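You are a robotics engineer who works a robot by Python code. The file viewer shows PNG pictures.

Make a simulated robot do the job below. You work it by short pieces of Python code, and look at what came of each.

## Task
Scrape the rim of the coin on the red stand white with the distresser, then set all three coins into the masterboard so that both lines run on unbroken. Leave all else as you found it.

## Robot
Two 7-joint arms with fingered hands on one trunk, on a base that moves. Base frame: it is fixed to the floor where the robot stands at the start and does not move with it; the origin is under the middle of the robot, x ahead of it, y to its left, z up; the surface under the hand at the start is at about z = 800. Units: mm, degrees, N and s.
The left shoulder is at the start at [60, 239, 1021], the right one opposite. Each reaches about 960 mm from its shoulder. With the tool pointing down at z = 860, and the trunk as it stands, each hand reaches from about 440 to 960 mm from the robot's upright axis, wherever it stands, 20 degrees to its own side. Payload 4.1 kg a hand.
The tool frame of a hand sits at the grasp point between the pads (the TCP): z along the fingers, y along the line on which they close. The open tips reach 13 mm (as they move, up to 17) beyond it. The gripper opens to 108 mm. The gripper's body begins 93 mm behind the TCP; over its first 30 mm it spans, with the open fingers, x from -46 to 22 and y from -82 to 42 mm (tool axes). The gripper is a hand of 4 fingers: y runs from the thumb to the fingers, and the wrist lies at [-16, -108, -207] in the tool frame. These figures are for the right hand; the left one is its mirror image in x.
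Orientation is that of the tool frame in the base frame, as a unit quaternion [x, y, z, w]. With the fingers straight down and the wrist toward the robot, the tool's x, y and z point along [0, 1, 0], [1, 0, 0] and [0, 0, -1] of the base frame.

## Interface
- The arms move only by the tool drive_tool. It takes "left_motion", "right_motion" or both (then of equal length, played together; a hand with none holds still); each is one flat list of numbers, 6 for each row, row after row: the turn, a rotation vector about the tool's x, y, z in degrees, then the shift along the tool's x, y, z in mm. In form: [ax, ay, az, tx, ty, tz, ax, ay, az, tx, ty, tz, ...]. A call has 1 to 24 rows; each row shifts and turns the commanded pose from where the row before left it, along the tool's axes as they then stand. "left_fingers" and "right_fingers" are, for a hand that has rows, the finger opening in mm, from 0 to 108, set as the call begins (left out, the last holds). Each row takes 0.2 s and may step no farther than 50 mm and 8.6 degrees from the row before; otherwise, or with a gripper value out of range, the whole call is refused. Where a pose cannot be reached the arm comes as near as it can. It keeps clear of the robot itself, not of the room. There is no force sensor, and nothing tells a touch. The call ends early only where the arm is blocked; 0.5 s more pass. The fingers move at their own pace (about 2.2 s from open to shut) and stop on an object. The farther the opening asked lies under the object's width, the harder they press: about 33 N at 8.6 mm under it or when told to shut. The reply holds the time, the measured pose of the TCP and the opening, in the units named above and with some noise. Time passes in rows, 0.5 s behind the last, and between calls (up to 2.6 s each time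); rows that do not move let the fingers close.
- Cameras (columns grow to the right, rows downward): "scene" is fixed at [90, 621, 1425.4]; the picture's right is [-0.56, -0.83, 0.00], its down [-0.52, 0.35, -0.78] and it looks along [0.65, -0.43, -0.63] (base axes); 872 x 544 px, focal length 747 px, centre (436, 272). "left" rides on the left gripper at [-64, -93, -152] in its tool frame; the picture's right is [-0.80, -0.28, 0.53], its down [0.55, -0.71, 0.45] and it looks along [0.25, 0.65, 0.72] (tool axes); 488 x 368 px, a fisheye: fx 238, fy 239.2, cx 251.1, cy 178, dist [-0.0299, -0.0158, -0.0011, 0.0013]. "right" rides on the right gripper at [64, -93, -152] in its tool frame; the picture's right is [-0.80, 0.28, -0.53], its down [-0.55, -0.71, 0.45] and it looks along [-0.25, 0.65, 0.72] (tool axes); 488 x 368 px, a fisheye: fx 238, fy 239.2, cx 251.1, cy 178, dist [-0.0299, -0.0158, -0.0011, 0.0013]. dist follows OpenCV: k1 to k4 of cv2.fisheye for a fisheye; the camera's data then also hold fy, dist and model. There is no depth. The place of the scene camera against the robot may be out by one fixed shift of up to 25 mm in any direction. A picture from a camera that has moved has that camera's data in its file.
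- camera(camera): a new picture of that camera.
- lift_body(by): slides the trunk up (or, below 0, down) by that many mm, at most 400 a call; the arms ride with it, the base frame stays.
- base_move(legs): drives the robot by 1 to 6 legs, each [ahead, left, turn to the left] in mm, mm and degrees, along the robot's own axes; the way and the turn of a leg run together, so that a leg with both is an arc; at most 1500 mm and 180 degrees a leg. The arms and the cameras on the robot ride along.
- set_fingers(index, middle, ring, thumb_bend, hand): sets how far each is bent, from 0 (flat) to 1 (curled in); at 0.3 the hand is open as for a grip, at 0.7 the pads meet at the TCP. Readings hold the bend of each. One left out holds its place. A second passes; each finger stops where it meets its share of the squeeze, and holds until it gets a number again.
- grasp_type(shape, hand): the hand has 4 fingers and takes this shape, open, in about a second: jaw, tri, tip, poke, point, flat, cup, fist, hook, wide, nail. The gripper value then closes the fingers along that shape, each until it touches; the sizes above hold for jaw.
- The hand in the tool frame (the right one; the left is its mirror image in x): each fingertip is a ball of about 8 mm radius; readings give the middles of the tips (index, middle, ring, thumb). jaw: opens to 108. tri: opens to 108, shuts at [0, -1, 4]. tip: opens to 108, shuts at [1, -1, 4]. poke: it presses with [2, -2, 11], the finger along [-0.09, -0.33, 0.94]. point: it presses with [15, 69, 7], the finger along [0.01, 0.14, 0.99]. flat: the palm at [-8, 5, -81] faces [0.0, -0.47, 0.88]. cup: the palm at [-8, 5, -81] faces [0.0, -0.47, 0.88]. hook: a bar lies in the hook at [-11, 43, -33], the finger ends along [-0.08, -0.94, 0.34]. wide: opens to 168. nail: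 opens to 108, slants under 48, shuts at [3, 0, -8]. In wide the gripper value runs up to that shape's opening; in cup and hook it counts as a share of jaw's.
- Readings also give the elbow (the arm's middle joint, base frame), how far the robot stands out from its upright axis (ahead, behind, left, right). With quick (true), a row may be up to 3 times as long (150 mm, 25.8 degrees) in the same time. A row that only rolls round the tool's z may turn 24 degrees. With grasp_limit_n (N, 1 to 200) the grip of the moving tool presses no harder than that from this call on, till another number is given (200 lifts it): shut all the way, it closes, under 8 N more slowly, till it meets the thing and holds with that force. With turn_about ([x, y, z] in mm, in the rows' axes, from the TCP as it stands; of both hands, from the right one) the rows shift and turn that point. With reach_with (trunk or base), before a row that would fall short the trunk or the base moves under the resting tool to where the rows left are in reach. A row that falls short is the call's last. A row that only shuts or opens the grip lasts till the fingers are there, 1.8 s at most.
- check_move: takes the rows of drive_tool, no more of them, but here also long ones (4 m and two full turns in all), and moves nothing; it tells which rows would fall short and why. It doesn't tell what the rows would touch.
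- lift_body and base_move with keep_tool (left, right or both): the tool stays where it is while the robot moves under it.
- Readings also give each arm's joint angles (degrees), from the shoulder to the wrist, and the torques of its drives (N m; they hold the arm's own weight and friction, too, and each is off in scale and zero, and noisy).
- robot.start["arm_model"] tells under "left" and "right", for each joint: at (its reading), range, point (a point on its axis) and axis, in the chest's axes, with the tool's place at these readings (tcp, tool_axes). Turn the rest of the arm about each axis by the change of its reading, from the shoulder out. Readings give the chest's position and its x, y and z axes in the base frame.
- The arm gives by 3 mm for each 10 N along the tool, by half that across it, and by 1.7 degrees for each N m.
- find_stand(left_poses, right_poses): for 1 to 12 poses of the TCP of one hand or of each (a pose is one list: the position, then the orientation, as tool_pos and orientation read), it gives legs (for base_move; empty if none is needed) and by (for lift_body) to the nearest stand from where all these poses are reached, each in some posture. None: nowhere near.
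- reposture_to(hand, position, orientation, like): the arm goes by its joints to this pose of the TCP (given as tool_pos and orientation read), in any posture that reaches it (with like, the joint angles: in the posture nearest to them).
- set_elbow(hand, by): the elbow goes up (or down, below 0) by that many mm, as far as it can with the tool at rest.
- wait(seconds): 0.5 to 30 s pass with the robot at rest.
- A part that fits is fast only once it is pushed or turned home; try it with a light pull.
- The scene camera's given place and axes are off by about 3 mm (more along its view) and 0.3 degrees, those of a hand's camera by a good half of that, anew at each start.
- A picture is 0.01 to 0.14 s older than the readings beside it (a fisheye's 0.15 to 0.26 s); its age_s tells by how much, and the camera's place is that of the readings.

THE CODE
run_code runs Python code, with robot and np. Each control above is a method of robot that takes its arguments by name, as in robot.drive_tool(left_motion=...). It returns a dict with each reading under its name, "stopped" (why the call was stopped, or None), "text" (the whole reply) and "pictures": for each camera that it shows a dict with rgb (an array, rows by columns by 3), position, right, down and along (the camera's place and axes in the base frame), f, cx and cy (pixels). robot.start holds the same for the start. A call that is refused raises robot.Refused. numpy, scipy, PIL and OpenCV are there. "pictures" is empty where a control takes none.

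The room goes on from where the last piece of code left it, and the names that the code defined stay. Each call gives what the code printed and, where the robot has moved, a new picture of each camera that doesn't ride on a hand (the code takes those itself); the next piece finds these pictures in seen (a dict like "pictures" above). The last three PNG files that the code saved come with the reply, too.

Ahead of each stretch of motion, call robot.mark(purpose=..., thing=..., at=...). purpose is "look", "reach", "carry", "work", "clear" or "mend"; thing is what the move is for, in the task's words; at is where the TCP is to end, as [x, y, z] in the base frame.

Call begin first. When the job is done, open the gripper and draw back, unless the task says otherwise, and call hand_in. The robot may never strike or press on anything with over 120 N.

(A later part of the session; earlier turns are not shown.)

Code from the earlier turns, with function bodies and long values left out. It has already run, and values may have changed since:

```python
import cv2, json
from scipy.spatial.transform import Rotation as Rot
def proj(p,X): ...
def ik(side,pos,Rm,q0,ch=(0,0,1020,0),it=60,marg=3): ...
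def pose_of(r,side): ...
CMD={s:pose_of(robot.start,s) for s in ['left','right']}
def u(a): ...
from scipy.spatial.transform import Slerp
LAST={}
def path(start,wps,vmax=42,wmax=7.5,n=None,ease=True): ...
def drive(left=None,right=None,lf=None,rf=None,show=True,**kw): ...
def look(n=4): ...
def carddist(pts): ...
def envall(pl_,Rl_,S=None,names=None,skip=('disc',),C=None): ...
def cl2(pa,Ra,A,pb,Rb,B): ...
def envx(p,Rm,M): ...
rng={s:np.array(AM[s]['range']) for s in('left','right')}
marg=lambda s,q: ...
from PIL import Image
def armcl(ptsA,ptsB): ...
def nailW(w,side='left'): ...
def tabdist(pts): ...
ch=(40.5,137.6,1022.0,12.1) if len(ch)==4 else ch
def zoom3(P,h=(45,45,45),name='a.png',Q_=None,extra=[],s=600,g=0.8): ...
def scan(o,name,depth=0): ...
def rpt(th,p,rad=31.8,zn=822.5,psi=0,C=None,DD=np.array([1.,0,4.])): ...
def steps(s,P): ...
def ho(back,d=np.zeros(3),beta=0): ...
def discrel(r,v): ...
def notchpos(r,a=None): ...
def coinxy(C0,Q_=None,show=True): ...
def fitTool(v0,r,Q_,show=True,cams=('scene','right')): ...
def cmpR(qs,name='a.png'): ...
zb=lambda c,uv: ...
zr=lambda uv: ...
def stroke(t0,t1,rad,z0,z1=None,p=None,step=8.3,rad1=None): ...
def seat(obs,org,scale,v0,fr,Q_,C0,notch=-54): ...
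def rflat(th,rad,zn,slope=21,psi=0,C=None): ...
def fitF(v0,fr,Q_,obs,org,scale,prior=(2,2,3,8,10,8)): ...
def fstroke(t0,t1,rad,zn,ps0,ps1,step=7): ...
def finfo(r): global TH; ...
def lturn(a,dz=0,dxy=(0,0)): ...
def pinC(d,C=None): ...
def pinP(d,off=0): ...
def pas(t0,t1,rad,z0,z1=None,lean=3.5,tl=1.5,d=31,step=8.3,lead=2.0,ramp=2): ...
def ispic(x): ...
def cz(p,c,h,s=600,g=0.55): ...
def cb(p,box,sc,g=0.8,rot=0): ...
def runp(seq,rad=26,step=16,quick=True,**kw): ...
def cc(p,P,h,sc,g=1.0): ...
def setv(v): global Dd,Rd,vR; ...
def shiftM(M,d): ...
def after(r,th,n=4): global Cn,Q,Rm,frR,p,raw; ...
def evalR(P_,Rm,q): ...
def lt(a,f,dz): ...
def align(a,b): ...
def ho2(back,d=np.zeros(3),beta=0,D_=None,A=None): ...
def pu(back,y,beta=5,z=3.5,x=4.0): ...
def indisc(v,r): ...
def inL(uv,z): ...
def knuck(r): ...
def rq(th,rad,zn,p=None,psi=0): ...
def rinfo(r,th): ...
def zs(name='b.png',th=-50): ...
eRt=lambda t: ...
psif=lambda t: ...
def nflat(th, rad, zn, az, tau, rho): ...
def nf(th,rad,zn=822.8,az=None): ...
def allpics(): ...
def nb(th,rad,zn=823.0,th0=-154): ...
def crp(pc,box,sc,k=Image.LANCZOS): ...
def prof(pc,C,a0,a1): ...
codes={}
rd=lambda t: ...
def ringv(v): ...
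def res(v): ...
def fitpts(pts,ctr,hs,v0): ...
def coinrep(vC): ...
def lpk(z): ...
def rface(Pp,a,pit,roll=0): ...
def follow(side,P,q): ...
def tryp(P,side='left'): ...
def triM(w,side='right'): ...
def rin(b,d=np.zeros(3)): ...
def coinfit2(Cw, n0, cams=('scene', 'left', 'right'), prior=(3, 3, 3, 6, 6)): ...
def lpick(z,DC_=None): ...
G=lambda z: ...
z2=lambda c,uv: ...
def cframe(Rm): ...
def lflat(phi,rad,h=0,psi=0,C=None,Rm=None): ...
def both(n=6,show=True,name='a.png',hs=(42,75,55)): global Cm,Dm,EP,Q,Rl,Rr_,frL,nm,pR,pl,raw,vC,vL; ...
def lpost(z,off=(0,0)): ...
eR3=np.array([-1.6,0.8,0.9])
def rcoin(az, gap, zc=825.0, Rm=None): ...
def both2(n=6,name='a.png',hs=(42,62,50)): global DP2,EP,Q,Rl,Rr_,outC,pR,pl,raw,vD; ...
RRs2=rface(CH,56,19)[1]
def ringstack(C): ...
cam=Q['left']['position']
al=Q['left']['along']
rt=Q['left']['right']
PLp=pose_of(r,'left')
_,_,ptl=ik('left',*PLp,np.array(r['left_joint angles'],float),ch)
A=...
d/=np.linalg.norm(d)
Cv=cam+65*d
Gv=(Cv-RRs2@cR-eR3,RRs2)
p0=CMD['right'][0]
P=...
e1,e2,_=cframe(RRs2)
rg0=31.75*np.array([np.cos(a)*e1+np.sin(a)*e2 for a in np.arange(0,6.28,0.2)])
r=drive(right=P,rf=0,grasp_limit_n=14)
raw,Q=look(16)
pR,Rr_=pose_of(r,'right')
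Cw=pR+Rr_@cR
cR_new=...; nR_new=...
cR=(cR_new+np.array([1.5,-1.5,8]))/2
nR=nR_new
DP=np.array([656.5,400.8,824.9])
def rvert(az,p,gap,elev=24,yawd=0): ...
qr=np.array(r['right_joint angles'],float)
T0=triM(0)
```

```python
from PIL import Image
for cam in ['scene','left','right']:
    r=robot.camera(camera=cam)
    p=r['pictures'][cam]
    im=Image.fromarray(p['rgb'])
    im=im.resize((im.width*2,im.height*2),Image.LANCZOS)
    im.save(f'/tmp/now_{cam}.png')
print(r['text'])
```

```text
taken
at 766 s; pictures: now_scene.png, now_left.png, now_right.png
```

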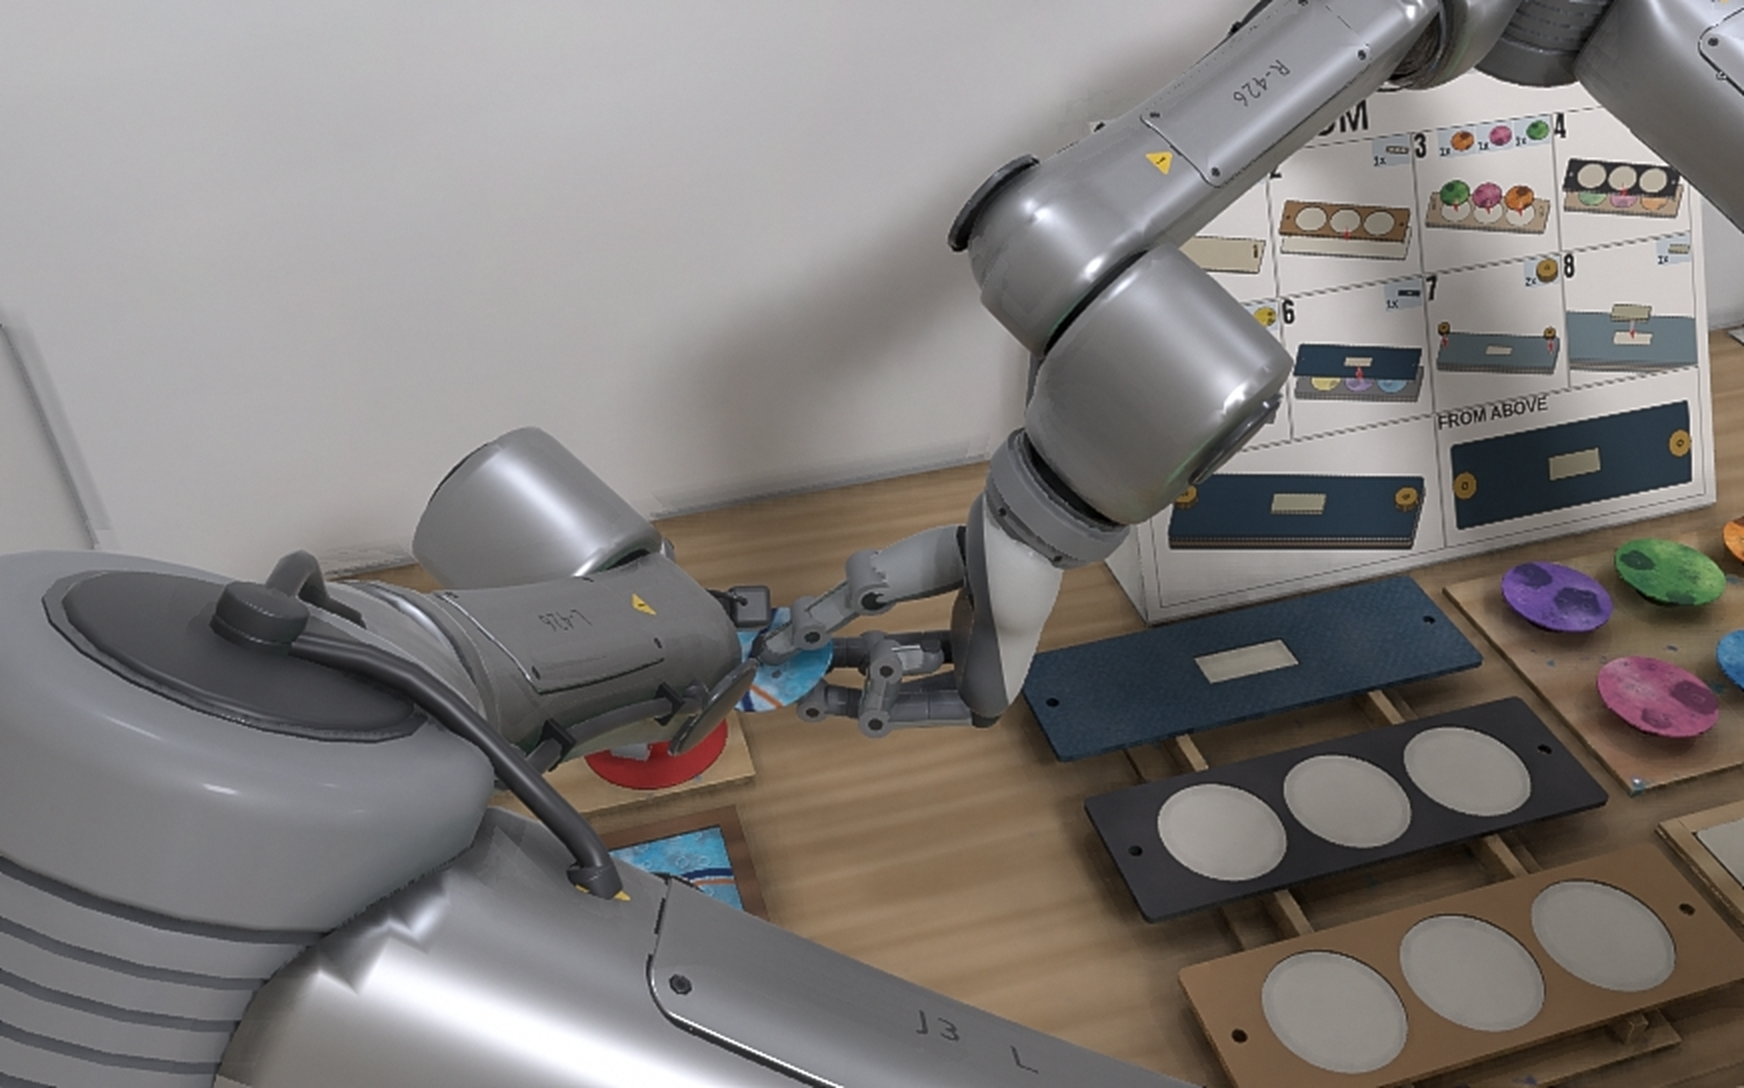

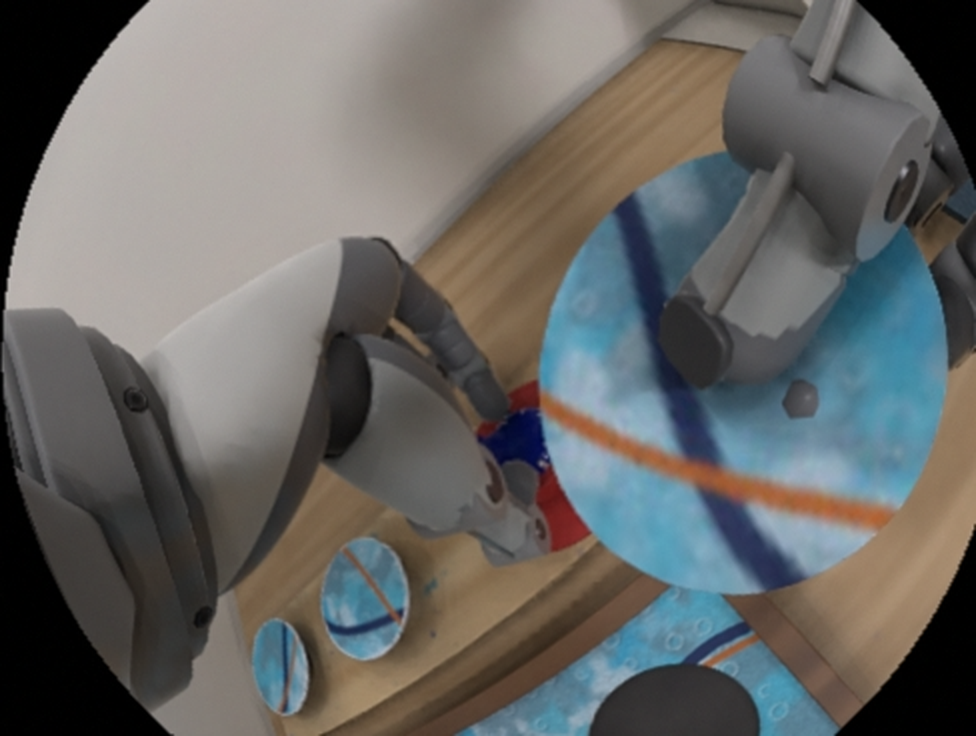

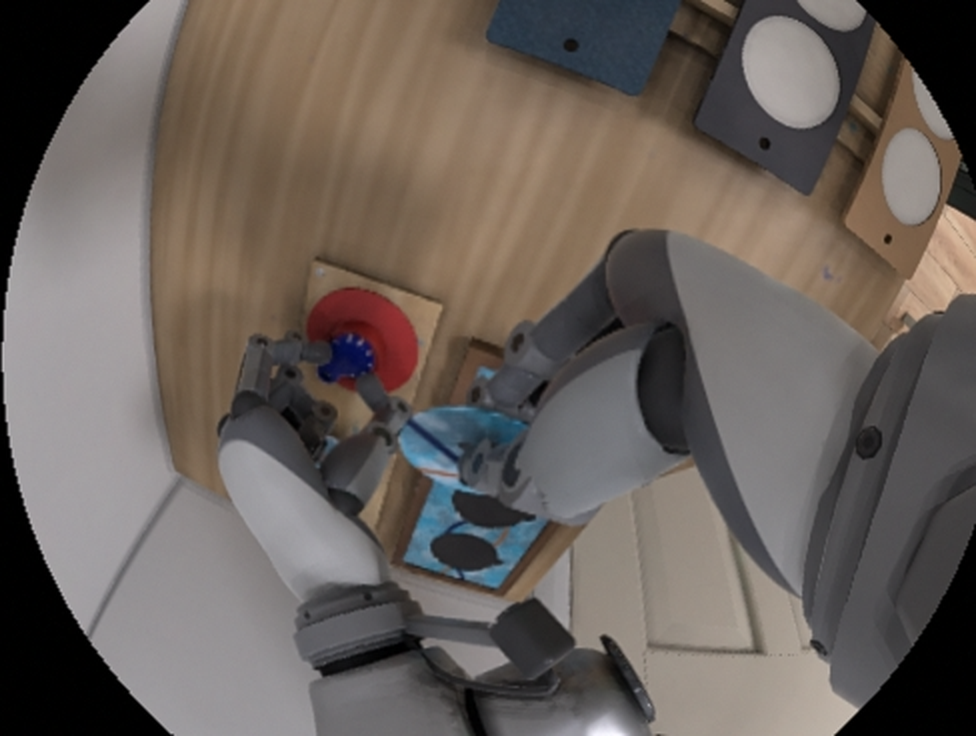

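```python
import glob,os,time
fs=sorted(glob.glob('/tmp/*.png')+glob.glob('*.png'),key=os.path.getmtime)
print(len(fs)); print(os.getcwd())
print([ (os.path.basename(f),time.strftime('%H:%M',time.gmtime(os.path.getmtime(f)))) for f in fs])
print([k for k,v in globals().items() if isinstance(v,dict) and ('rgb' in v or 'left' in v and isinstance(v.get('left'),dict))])
```

```text
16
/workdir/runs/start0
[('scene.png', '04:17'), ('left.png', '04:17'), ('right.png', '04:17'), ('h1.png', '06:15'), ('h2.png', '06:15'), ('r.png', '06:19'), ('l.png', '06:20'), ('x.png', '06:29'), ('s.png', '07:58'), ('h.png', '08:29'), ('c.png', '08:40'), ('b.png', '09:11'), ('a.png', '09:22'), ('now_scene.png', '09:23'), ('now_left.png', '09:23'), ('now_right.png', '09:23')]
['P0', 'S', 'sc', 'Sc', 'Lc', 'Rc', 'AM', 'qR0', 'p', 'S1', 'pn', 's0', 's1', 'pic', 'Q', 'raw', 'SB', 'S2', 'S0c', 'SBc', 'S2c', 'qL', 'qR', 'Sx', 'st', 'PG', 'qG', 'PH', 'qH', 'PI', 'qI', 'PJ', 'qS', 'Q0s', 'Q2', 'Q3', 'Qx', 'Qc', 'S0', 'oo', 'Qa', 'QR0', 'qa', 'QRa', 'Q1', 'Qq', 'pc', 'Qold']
at 766 s; pictures: none, as the robot has not moved
```

```python
def allpics():
    out=[]
    for k,v in list(globals().items()):
        if isinstance(v,dict):
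            if 'rgb' in v: out.append((k,v))
            else:
                for kk,vv in v.items():
                    if isinstance(vv,dict) and 'rgb' in vv: out.append((k+'.'+str(kk),vv))
        elif isinstance(v,(list,tuple)) and len(v)<60:
            for i,x in enumerate(v):
                if isinstance(x,dict):
                    if 'rgb' in x: out.append((f'{k}[{i}]',x))
                    else:
                        for kk,vv in x.items():
                            if isinstance(vv,dict) and 'rgb' in vv: out.append((f'{k}[{i}].{kk}',vv))
    return out
AP=allpics(); seenid=set(); rows=[]
for k,v in AP:
    a=np.asarray(v['rgb']).astype(float)
    if a.ndim!=3: continue
    h=hash(a.tobytes())
    if h in seenid: continue
    seenid.add(h)
    m=(a[...,2]>1.8*a[...,0]+10)&(a[...,2]>1.8*a[...,1]+10)&(a[...,2]>60)
    rows.append((int(m.sum()),k,a.shape,np.argwhere(m).mean(0).round() if m.any() else None))
rows.sort(key=lambda x:-x[0])
for r_ in rows[:25]: print(r_)
print(len(codes), list(codes)[:5])
```

```text
(2940, 'D_.Qc.left', (368, 488, 3), array([244., 369.]))
(909, 'D_.VIEWS.L3[1]', (368, 488, 3), array([209., 274.]))
(854, 'D_.VIEWS.L2[1]', (368, 488, 3), array([227., 272.]))
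(807, 'qL', (368, 488, 3), array([254., 292.]))
(673, 'UD.Q.left', (368, 488, 3), array([219., 261.]))
(556, 'D_.st.scene', (544, 872, 3), array([399., 431.]))
(555, 'P0.scene', (544, 872, 3), array([399., 431.]))
(542, 'S1', (544, 872, 3), array([398., 431.]))
(541, 'qS', (544, 872, 3), array([397., 417.]))
(539, 'D_.rr_.pictures.left', (368, 488, 3), array([217., 270.]))
(524, 'S2', (544, 872, 3), array([438., 226.]))
(443, 'D_.VIEWS.R1[1]', (368, 488, 3), array([104.,  87.]))
(430, 'D_.FT[3][0]', (368, 488, 3), array([183., 307.]))
(405, 'D_.VIEWS.R2[1]', (368, 488, 3), array([ 38., 146.]))
(381, 'UD.Q.right', (368, 488, 3), array([255., 233.]))
(331, 'D_.Qc.right', (368, 488, 3), array([216., 245.]))
(314, 'P0.right', (368, 488, 3), array([157.,  57.]))
(314, 'D_.st.right', (368, 488, 3), array([157.,  57.]))
(309, 'D_.extra[7][0]', (368, 488, 3), array([215., 242.]))
(290, 'pn', (368, 488, 3), array([243., 279.]))
(290, 'D_.VIEWS.L1[1]', (368, 488, 3), array([243., 279.]))
(282, 'D_.Qc.scene', (544, 872, 3), array([334., 449.]))
(257, 'qR', (368, 488, 3), array([189., 160.]))
(238, 'D_.Q0s.right', (368, 488, 3), array([215., 242.]))
(238, 'D_.QRa', (368, 488, 3), array([223., 242.]))
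412 [1, 2, 3, 4, 5]
at 766 s; pictures: none, as the robot has not moved
```

```python
D=dict(AP)
def crop_(k,half=45,sc=7):
    a=np.asarray(D[k]['rgb']).astype(float)
    m=(a[...,2]>1.8*a[...,0]+10)&(a[...,2]>1.8*a[...,1]+10)&(a[...,2]>60)
    from scipy import ndimage as ndi
    lab,n=ndi.label(ndi.binary_dilation(m,iterations=2)); i=np.argmax(np.bincount(lab.ravel())[1:])+1
    c=np.argwhere(lab==i).mean(0).round().astype(int)
    im=Image.fromarray(np.clip(255*(a/255)**0.75,0,255).astype(np.uint8)).crop((c[1]-half,c[0]-half,c[1]+half,c[0]+half)).resize((600,600),Image.BICUBIC)
    return im
ks=[k for _,k,_,_ in rows[:12]]
Wd=Image.new('RGB',(1800,1200))
for i,(k,h) in enumerate([(ks[0],55),(ks[1],35),(ks[2],35),(ks[3],35),(ks[4],30),(ks[6],28)]):
    Wd.paste(crop_(k,h),((i%3)*600,(i//3)*600))
Wd.save('/tmp/a.png')
```

```text
at 766 s; pictures: a.png
```

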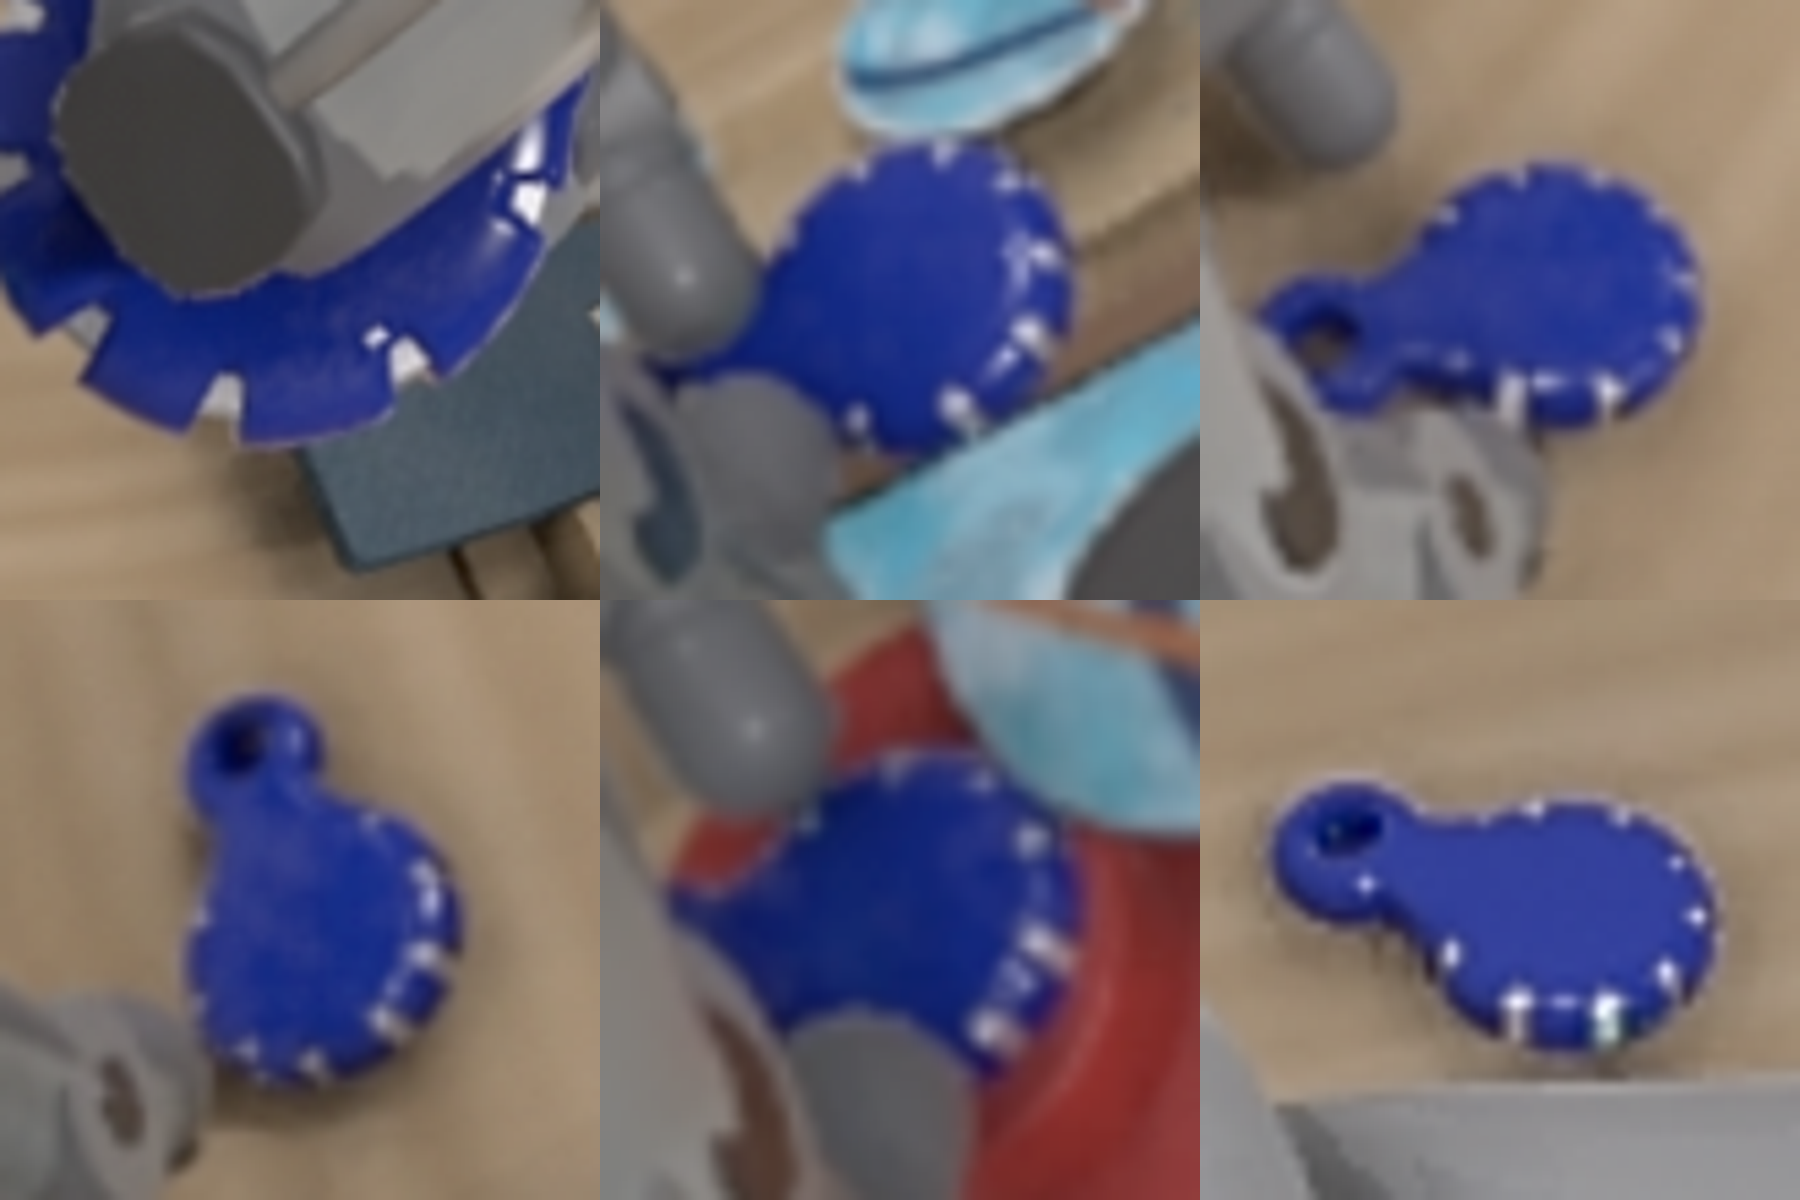

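```python
import linecache
for i in range(400,1001):
    ls=linecache.getlines('code%d'%i)
    if ls: codes[i]=''.join(ls)
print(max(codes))
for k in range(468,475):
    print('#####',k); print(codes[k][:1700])
```

```text
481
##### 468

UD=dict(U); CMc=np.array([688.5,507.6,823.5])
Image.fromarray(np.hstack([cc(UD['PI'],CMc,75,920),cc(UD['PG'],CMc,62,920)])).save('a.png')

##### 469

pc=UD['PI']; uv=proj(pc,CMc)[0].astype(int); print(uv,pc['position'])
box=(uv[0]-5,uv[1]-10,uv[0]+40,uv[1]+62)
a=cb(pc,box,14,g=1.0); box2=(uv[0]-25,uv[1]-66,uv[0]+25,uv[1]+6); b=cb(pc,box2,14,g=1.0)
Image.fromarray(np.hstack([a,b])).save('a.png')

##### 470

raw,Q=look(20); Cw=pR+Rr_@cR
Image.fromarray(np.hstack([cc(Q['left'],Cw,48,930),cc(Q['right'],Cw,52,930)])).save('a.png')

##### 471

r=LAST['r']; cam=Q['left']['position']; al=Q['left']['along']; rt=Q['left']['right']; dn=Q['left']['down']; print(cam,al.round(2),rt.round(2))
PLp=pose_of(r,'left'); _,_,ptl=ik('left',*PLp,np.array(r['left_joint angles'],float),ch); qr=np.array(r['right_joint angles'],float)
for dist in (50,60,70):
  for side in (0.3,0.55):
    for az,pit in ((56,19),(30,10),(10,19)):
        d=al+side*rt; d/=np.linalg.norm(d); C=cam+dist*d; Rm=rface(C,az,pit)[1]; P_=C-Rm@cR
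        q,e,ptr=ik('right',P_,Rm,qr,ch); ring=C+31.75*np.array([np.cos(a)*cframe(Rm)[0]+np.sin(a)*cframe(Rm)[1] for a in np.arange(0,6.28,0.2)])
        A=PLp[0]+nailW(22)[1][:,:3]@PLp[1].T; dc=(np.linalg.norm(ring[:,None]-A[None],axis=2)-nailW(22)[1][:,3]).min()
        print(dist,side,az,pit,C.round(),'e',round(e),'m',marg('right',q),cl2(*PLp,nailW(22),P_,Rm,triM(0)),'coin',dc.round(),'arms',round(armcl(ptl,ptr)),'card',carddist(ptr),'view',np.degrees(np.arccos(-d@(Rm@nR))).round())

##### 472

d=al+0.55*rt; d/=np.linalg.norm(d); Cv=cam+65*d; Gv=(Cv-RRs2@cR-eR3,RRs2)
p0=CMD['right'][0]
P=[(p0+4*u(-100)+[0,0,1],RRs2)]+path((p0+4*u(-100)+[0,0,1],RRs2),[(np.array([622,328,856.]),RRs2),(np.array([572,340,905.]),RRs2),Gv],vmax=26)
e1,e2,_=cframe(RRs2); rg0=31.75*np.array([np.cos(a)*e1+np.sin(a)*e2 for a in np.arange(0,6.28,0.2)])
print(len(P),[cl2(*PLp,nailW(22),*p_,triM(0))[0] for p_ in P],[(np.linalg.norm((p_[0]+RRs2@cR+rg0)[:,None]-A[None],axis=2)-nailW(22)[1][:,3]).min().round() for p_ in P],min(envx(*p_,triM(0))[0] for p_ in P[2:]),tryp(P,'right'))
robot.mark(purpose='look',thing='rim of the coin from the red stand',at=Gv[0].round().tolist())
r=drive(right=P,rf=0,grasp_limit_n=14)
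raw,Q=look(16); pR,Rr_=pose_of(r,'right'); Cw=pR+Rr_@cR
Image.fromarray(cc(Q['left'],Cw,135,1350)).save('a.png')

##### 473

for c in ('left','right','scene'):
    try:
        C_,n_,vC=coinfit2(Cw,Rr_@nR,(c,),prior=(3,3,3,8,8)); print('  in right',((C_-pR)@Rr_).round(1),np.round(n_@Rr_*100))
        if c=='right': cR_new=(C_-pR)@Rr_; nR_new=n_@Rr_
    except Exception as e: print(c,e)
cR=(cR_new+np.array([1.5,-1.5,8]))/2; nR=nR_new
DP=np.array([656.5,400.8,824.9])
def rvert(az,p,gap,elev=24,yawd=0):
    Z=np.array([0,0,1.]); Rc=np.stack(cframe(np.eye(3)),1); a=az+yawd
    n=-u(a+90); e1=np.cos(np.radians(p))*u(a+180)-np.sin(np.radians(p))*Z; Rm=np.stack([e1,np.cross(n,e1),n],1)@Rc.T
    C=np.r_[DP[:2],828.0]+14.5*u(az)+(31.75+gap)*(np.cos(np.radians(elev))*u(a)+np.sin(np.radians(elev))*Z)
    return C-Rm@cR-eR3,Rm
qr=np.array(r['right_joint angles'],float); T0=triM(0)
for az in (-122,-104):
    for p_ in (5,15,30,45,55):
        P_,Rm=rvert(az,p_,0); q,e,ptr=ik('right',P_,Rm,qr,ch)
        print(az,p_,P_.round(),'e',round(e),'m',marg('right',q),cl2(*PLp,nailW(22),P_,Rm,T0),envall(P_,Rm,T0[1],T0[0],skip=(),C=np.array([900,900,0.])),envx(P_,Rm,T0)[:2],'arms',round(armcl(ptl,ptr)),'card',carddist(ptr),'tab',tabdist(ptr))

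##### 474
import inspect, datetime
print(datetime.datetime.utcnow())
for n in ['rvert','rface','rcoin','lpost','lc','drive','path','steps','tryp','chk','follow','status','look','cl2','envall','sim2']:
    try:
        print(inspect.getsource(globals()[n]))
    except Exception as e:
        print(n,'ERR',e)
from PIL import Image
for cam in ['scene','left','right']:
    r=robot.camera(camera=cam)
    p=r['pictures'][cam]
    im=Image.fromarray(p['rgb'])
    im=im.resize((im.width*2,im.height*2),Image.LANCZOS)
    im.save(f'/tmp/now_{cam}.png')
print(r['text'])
at 766 s; pictures: none, as the robot has not moved
```

```python
r=LAST['r']; PLp=pose_of(r,'left'); qr=np.array(r['right_joint angles'],float); T0=triM(0); NW=nailW(22)
_,_,ptl=ik('left',*PLp,np.array(r['left_joint angles'],float),ch)
print('qr',qr,rng['right'].tolist())
for az in (-68,-86,-104,-122):
    for p_ in (15,25,35,45,55,65):
        P_,Rm=rvert(az,p_,0); q,e,ptr=ik('right',P_,Rm,qr,ch)
        print(az,p_,P_.round(),'e',round(e),'m',marg('right',q),cl2(*PLp,NW,P_,Rm,T0),envall(P_,Rm,T0[1],T0[0],skip=(),C=np.array([900,900,0.])),envx(P_,Rm,T0)[:2],'arms',round(armcl(ptl,ptr)),'card',carddist(ptr),'tab',tabdist(ptr),q.round())
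```

```text
qr [109.5  37.9 -87.2 106.7 -97.   53.9  55.1] [[-66.0, 170.0], [-23.0, 147.0], [-147.0, 147.0], [2.0, 144.0], [-164.0, 164.0], [-115.0, 115.0], [-172.0, 172.0]]
-68 15 [677. 352. 840.] e 0 m 4 (np.float64(7.8), 'index', 'index') (np.float64(10.9), 'table', 'curl') (np.float64(-17.3), 'album') arms 384 card 9 tab 50 [  73.   46.  -76.   95. -160.   11.  -32.]
-68 25 [677. 352. 841.] e 0 m 3 (np.float64(6.7), 'index', 'index') (np.float64(16.5), 'plank', 'index') (np.float64(13.5), 'coinR') arms 362 card 37 tab 84 [  87.   46.  -90.   98. -161.   16.  -25.]
-68 35 [677. 353. 843.] e 0 m 3 (np.float64(5.6), 'index', 'index') (np.float64(18.3), 'plank', 'index') (np.float64(14.1), 'coinR') arms 339 card 69 tab 115 [ 101.   43. -105.   99. -161.   18.  -17.]
-68 45 [677. 353. 844.] e 0 m 16 (np.float64(4.5), 'index', 'index') (np.float64(20.3), 'plank', 'index') (np.float64(14.3), 'coinR') arms 313 card 102 tab 142 [ 110.   38. -113.   96. -148.   18.  -27.]
-68 55 [676. 354. 845.] e 0 m 31 (np.float64(3.1), 'index', 'index') (np.float64(22.5), 'plank', 'index') (np.float64(14.4), 'coinR') arms 285 card 132 tab 165 [ 114.   35. -116.   93. -128.   20.  -49.]
-68 65 [676. 355. 846.] e 0 m 35 (np.float64(0.5), 'index', 'index') (np.float64(24.8), 'plank', 'index') (np.float64(14.4), 'coinR') arms 256 card 153 tab 184 [ 113.   35. -112.   90. -114.   30.  -70.]
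-86 15 [661. 349. 840.] e 0 m 3 (np.float64(18.0), 'index', 'index') (np.float64(10.9), 'table', 'curl') (np.float64(-17.3), 'album') arms 360 card 7 tab 0 [  45.   33.  -42.  108. -161.   44.  -59.]
-86 25 [661. 349. 841.] e 0 m 3 (np.float64(16.9), 'index', 'index') (np.float64(16.5), 'plank', 'index') (np.float64(11.3), 'coinR') arms 337 card 41 tab 84 [  70.   43.  -68.  109. -161.   49.  -35.]
-86 35 [661. 349. 843.] e 0 m 3 (np.float64(15.8), 'index', 'index') (np.float64(18.3), 'plank', 'index') (np.float64(13.1), 'coinR') arms 313 card 134 tab 115 [ 110.   36. -112.  109. -161.   45.    4.]
-86 45 [661. 350. 844.] e 0 m 19 (np.float64(14.7), 'index', 'index') (np.float64(20.3), 'plank', 'index') (np.float64(13.3), 'coinR') arms 286 card 159 tab 142 [ 113.   34. -112.  105. -145.   43.  -13.]
-86 55 [661. 351. 845.] e 0 m 33 (np.float64(13.6), 'index', 'index') (np.float64(22.6), 'plank', 'index') (np.float64(13.5), 'coinR') arms 258 card 181 tab 166 [ 115.   33. -111.  100. -131.   44.  -31.]
-86 65 [661. 352. 846.] e 0 m 38 (np.float64(10.8), 'index', 'index') (np.float64(24.9), 'plank', 'index') (np.float64(13.5), 'coinR') arms 227 card 196 tab 184 [ 115.   31. -109.   95. -119.   50.  -48.]
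-104 15 [645. 350. 840.] e 0 m 3 (np.float64(27.7), 'index', 'index') (np.float64(10.9), 'table', 'curl') (np.float64(-17.3), 'album') arms 316 card 163 tab 50 [ 126.    4. -137.  112. -161.   73.   68.]
-104 25 [645. 350. 841.] e 0 m 6 (np.float64(26.6), 'index', 'index') (np.float64(17.0), 'plank', 'index') (np.float64(9.5), 'coinR') arms 308 card 183 tab 84 [ 115.   23. -118.  113. -158.   70.   30.]
-104 35 [645. 351. 843.] e 0 m 18 (np.float64(25.3), 'index', 'index') (np.float64(19.1), 'plank', 'index') (np.float64(11.6), 'coinR') arms 283 card 204 tab 115 [ 117.   24. -115.  109. -146.   64.   16.]
-104 45 [646. 351. 844.] e 0 m 30 (np.float64(24.1), 'index', 'index') (np.float64(21.3), 'plank', 'index') (np.float64(12.7), 'coinR') arms 255 card 221 tab 142 [ 118.   25. -113.  105. -134.   61.   -1.]
-104 55 [646. 352. 845.] e 0 m 36 (np.float64(12.8), 'cam', 'cam') (np.float64(23.6), 'plank', 'index') (np.float64(12.9), 'coinR') arms 226 card 232 tab 166 [ 118.   25. -111.   99. -122.   61.  -18.]
-104 65 [646. 353. 846.] e 0 m 38 (np.float64(-11.3), 'cam', 'cam') (np.float64(25.9), 'plank', 'index') (np.float64(13.0), 'coinR') arms 195 card 236 tab 216 [ 118.   23. -109.   93. -113.   65.  -34.]
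-122 15 [631. 357. 840.] e 0 m 22 (np.float64(34.4), 'index', 'index') (np.float64(10.9), 'table', 'curl') (np.float64(-17.3), 'album') arms 291 card 241 tab 50 [ 119.    7. -121.  106. -142.   86.   50.]
-122 25 [631. 357. 841.] e 0 m 28 (np.float64(33.2), 'index', 'index') (np.float64(17.1), 'plank', 'index') (np.float64(8.2), 'coinR') arms 275 card 256 tab 84 [ 120.   10. -117.  105. -136.   80.   37.]
-122 35 [631. 357. 843.] e 0 m 32 (np.float64(27.8), 'cam', 'cam') (np.float64(19.1), 'plank', 'index') (np.float64(10.4), 'coinR') arms 250 card 272 tab 114 [ 121.   13. -115.  102. -128.   75.   22.]
-122 45 [631. 358. 844.] e 0 m 35 (np.float64(0.8), 'cam', 'cam') (np.float64(21.4), 'plank', 'index') (np.float64(12.4), 'coinR') arms 221 card 275 tab 174 [ 121.   15. -112.   98. -119.   73.    6.]
-122 55 [632. 358. 845.] e 0 m 37 (np.float64(-21.9), 'cam', 'cam') (np.float64(23.7), 'plank', 'index') (np.float64(12.6), 'coinR') arms 191 card 271 tab 198 [ 120.   16. -110.   92. -110.   74.   -9.]
-122 65 [632. 359. 846.] e 0 m 38 (np.float64(-19.3), 'wrist', 'cam') (np.float64(26.0), 'plank', 'index') (np.float64(12.8), 'coinR') arms 160 card 266 tab 216 [ 119.   16. -108.   86. -103.   77.  -24.]
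at 766 s; pictures: none, as the robot has not moved
```

```python
e1c,e2c,nc=cframe(np.eye(3)); RING=cR+31.75*np.array([np.cos(a)*e1c+np.sin(a)*e2c for a in np.arange(0,6.28,0.15)])
AL=PLp[0]+NW[1][:,:3]@PLp[1].T
def rcheck(P,q=None):
    q=np.array(LAST['r']['right_joint angles'],float) if q is None else q
    for i,p_ in enumerate(P):
        q,e,ptr=ik('right',*p_,q,ch); X=p_[0]+RING@p_[1].T
        dc=(np.linalg.norm(X[:,None]-AL[None],axis=2)-NW[1][:,3]).min()
        print(i,p_[0].round(),'e',round(e),'m',marg('right',q),'hh',cl2(*PLp,NW,*p_,T0),'coin-left %.0f zmin %.0f'%(dc,X[:,2].min()),envx(*p_,T0)[:2],'arms',round(armcl(ptl,ptr)),'card',carddist(ptr))
G0=rvert(-86,50,8)
sl=Slerp([0,1],Rot.from_matrix([RRs2,G0[1]]))
P=path(CMD['right'],[(np.array([578,336,906.]),sl(0.12).as_matrix()),(np.array([630,312,880.]),sl(0.65).as_matrix()),(rvert(-86,50,26)[0],G0[1]),G0],vmax=26,wmax=7)
rcheck(P); print(steps('right',P),tryp(P,'right'))
```

```text
0 [560. 363. 921.] e 0 m 37 hh (np.float64(30.9), 'cam', 'thumb') coin-left 34 zmin 912 (np.float64(75.7), 'album') arms 271 card 193
1 [569. 348. 913.] e 0 m 35 hh (np.float64(49.2), 'cam', 'thumb') coin-left 40 zmin 902 (np.float64(64.0), 'album') arms 280 card 189
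2 [579. 335. 905.] e 0 m 35 hh (np.float64(64.6), 'cam', 'thumb') coin-left 46 zmin 893 (np.float64(53.2), 'album') arms 287 card 185
3 [587. 330. 901.] e 0 m 35 hh (np.float64(69.5), 'thumb', 'thumb') coin-left 48 zmin 886 (np.float64(48.1), 'album') arms 289 card 184
4 [594. 326. 897.] e 0 m 34 hh (np.float64(71.5), 'thumb', 'thumb') coin-left 51 zmin 880 (np.float64(42.3), 'album') arms 291 card 183
5 [600. 322. 894.] e 0 m 34 hh (np.float64(72.5), 'palm', 'index') coin-left 49 zmin 875 (np.float64(37.9), 'album') arms 293 card 184
6 [605. 319. 892.] e 0 m 34 hh (np.float64(70.6), 'palm', 'index') coin-left 47 zmin 870 (np.float64(34.8), 'album') arms 295 card 185
7 [611. 316. 890.] e 0 m 34 hh (np.float64(68.8), 'palm', 'index') coin-left 46 zmin 865 (np.float64(33.0), 'album') arms 296 card 187
8 [616. 314. 887.] e 0 m 34 hh (np.float64(67.0), 'palm', 'index') coin-left 44 zmin 861 (np.float64(32.1), 'album') arms 298 card 188
9 [621. 313. 885.] e 0 m 34 hh (np.float64(65.2), 'index', 'index') coin-left 43 zmin 857 (np.float64(32.0), 'album') arms 299 card 190
10 [626. 312. 882.] e 0 m 35 hh (np.float64(62.5), 'index', 'index') coin-left 42 zmin 852 (np.float64(32.5), 'album') arms 300 card 191
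11 [632. 312. 879.] e 0 m 35 hh (np.float64(59.1), 'index', 'index') coin-left 40 zmin 847 (np.float64(33.5), 'album') arms 300 card 190
12 [639. 313. 875.] e 0 m 36 hh (np.float64(55.0), 'index', 'index') coin-left 37 zmin 842 (np.float64(35.9), 'album') arms 300 card 185
13 [647. 314. 872.] e 0 m 36 hh (np.float64(50.0), 'index', 'index') coin-left 33 zmin 838 (np.float64(39.5), 'album') arms 299 card 179
14 [654. 316. 868.] e 0 m 34 hh (np.float64(44.9), 'index', 'index') coin-left 30 zmin 833 (np.float64(44.3), 'album') arms 298 card 173
15 [659. 320. 863.] e 0 m 31 hh (np.float64(39.4), 'index', 'index') coin-left 27 zmin 828 (np.float64(45.6), 'table') arms 297 card 168
16 [663. 324. 858.] e 0 m 27 hh (np.float64(34.6), 'index', 'index') coin-left 24 zmin 822 (np.float64(39.8), 'coinR') arms 295 card 164
17 [662. 333. 852.] e 0 m 26 hh (np.float64(27.5), 'index', 'index') coin-left 18 zmin 816 (np.float64(29.4), 'coinR') arms 288 card 166
18 [662. 343. 848.] e 0 m 26 hh (np.float64(19.5), 'index', 'index') coin-left 10 zmin 812 (np.float64(19.9), 'coinR') arms 279 card 169
(np.float64(6.9), np.float64(19.8)) every row is in reach
at 766 s; pictures: scene
```

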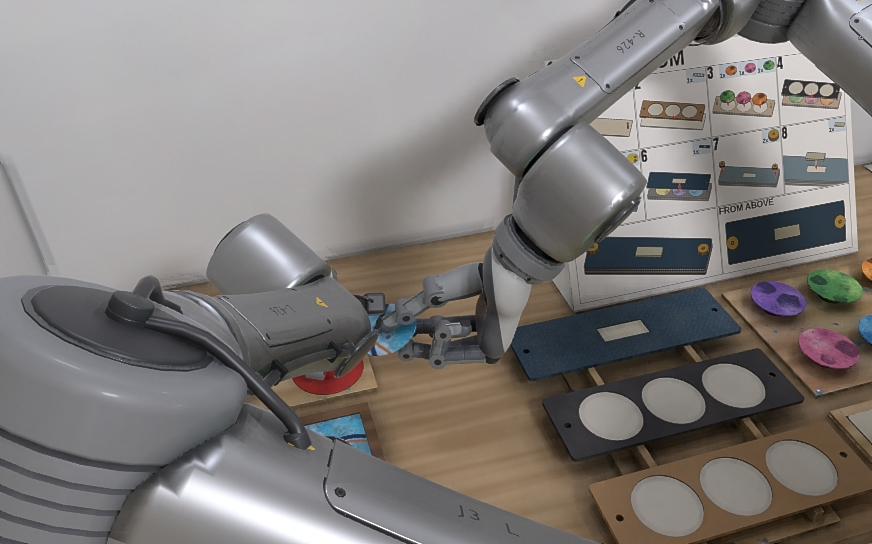

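```python
robot.mark(purpose='reach',thing='notch of the distresser, with the rim of the coin from the red stand',at=G0[0].round().tolist())
r=drive(right=P,rf=0,grasp_limit_n=14)
raw,Q=look(10); pl,Rl=pose_of(r,'left'); pR,Rr_=pose_of(r,'right'); Cw=pR+Rr_@cR
NP=np.r_[DP[:2],828]+14.5*u(-86)
zoom3(NP+8*u(-86),(50,45,55),'a.png',g=0.7)
Image.fromarray(np.hstack([cv2.resize(Q[c]['rgb'],None,fx=1.9,fy=1.9,interpolation=cv2.INTER_CUBIC) for c in ('left','right')])).save('b.png')
```

```text
t 770.3 stopped None chest [41.1, 137.7, 1012.7]
right [658.5 342.5 849.3] err [-3.2 -0.4  1.5] rot [0.  0.2 0.1] w 0.0 tips [[10.0, 3.0, 3.6], [-9.9, 4.9, 4.8], [-27.1, -3.6, -71.3], [1.0, -9.0, 3.3]] bend [0.71, 0.71, 1.0, 0.7] 
   q [116.0, 35.6, -111.2, 104.2, -136.2, 42.9, -23.4] tau [28.69, 6.16, 5.19, -2.75, -0.6, 0.41, -0.07]
at 770 s; pictures: scene, a.png, b.png
```

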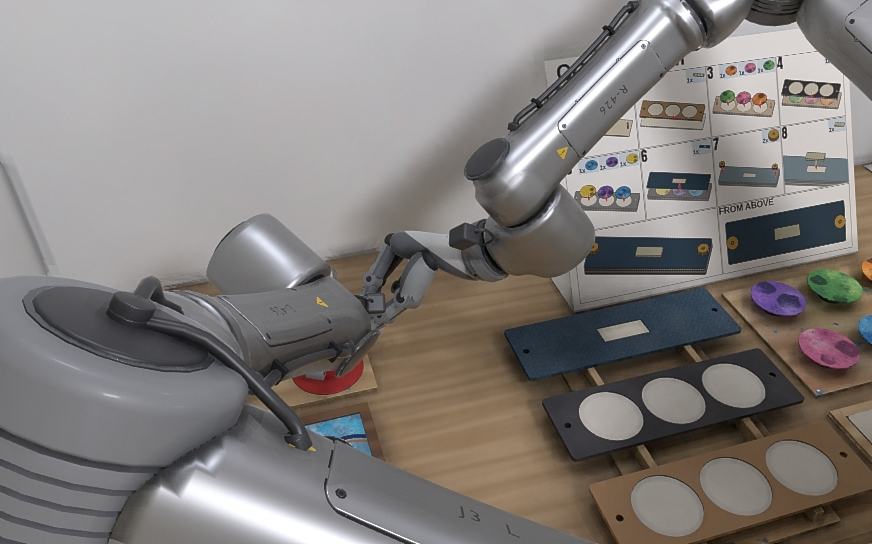

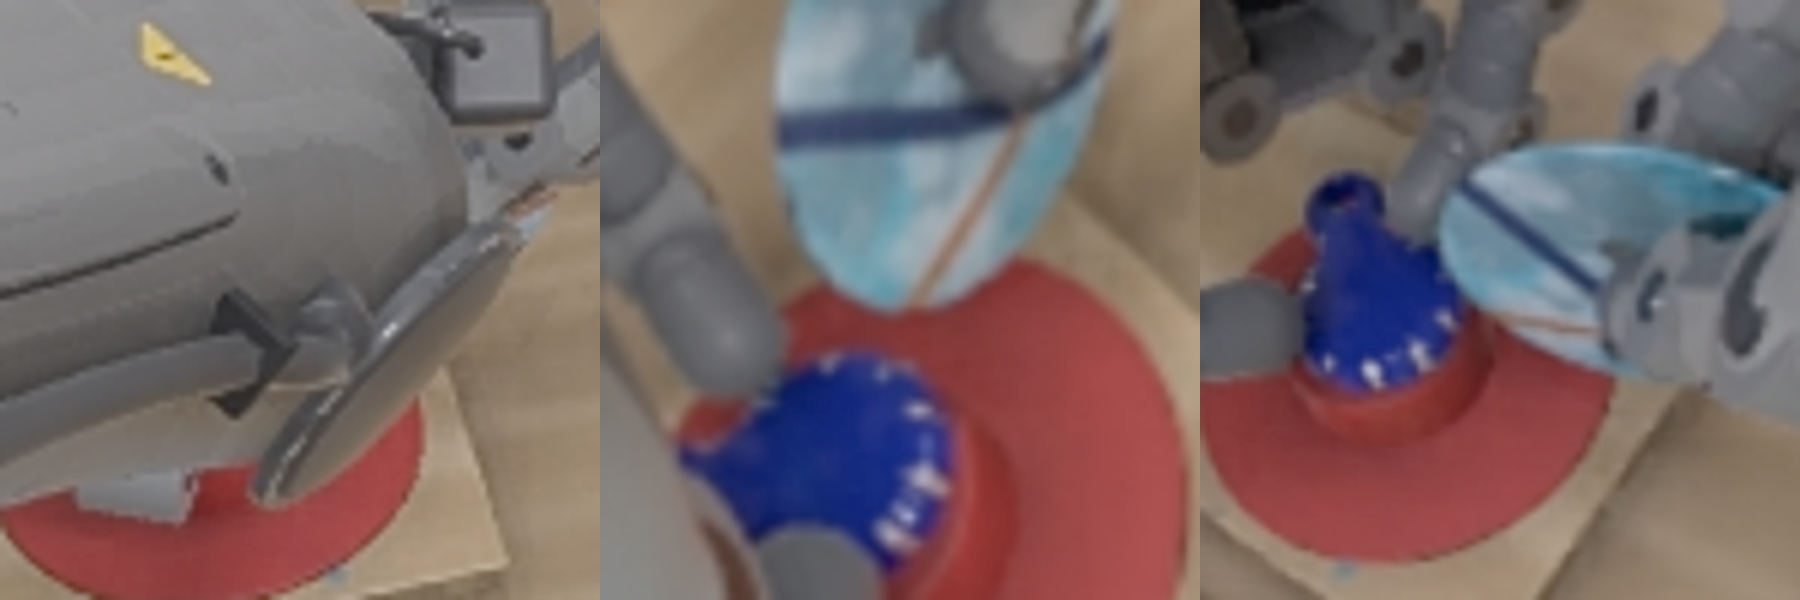

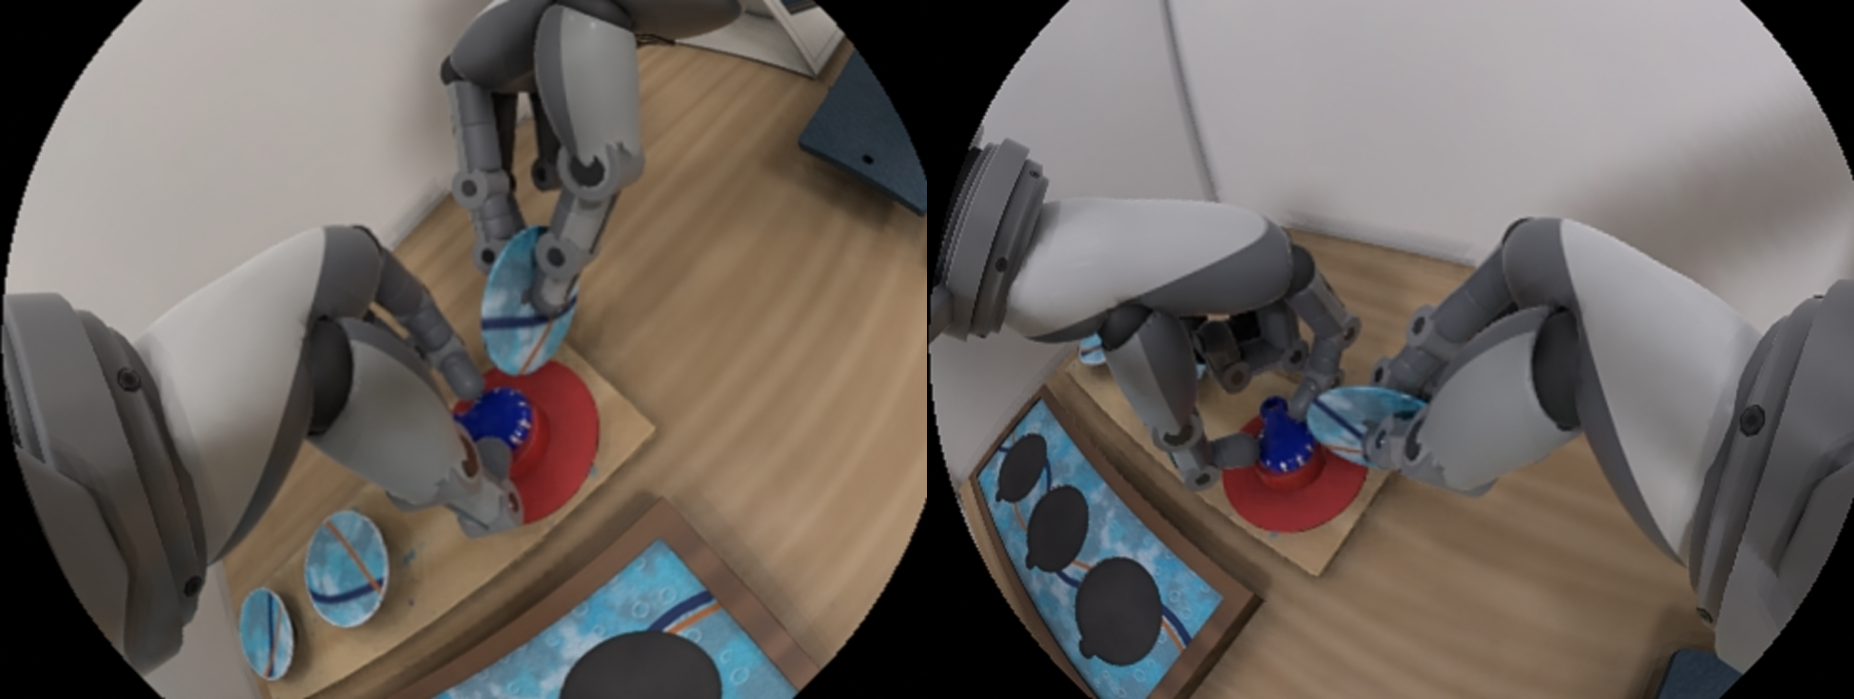

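```python
raw,Q=look(24)
def big(c,P_,h,S=900,extra=[],g=0.7,Q_=None):
    q=(Q_ or Q)[c]; uv=proj(q,P_)[0].astype(int); box=(uv[0]-h,uv[1]-h,uv[0]+h,uv[1]+h)
    a=np.array(Image.fromarray(q['rgb']).crop(box).resize((S,S),Image.BICUBIC)); a=(255*(a/255.)**g).astype(np.uint8).copy()
    for X,col in extra:
        for x in (proj(q,X)-box[:2]+0.5)*S/(2*h): cv2.circle(a,(int(x[0]),int(x[1])),3,col,-1)
    return a,box
oc={}
for cams in (('left',),('right',),('left','right')):
    oc[cams]=coinfit2(Cw,Rr_@nR,cams,prior=(2,2,2,6,6)); print(cams,'in right',((oc[cams][0]-pR)@Rr_).round(1),(oc[cams][1]@Rr_*100).round(), 'n az %.1f el %.1f'%(np.degrees(np.arctan2(oc[cams][1][1],oc[cams][1][0])),np.degrees(np.arcsin(oc[cams][1][2]))))
NT_=np.array([np.r_[DP[:2],827.5]+13.3*u(-140+a) for a in range(-126,127,36)])
ims=[big(c,NP,28,extra=[(NT_,(255,0,0))]) for c in ('left','right')]; print([b for _,b in ims])
Image.fromarray(np.hstack([a for a,_ in ims])).save('a.png')
```

```text
coin [659.7 350.5 842.3] n [-1.  -0.1 -0. ] [71] 0.16
('left',) in right [ 1.5  0.3 10.6] [ -8. -99. -11.] n az -176.6 el -0.6
coin [656.8 350.9 845. ] n [-1.  -0.1 -0. ] [18] 0.1
('right',) in right [ 3.5 -2.5  8.5] [-10. -99. -11.] n az -176.1 el -1.3
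coin [655.5 351.4 847.2] n [-1.  -0.1 -0. ] [65, 21] 0.2
('left', 'right') in right [ 5.3 -3.7  7.1] [-10. -99.  -9.] n az -176.6 el -2.1
[(np.int64(239), np.int64(176), np.int64(295), np.int64(232)), (np.int64(174), np.int64(203), np.int64(230), np.int64(259))]
at 770 s; pictures: a.png
```

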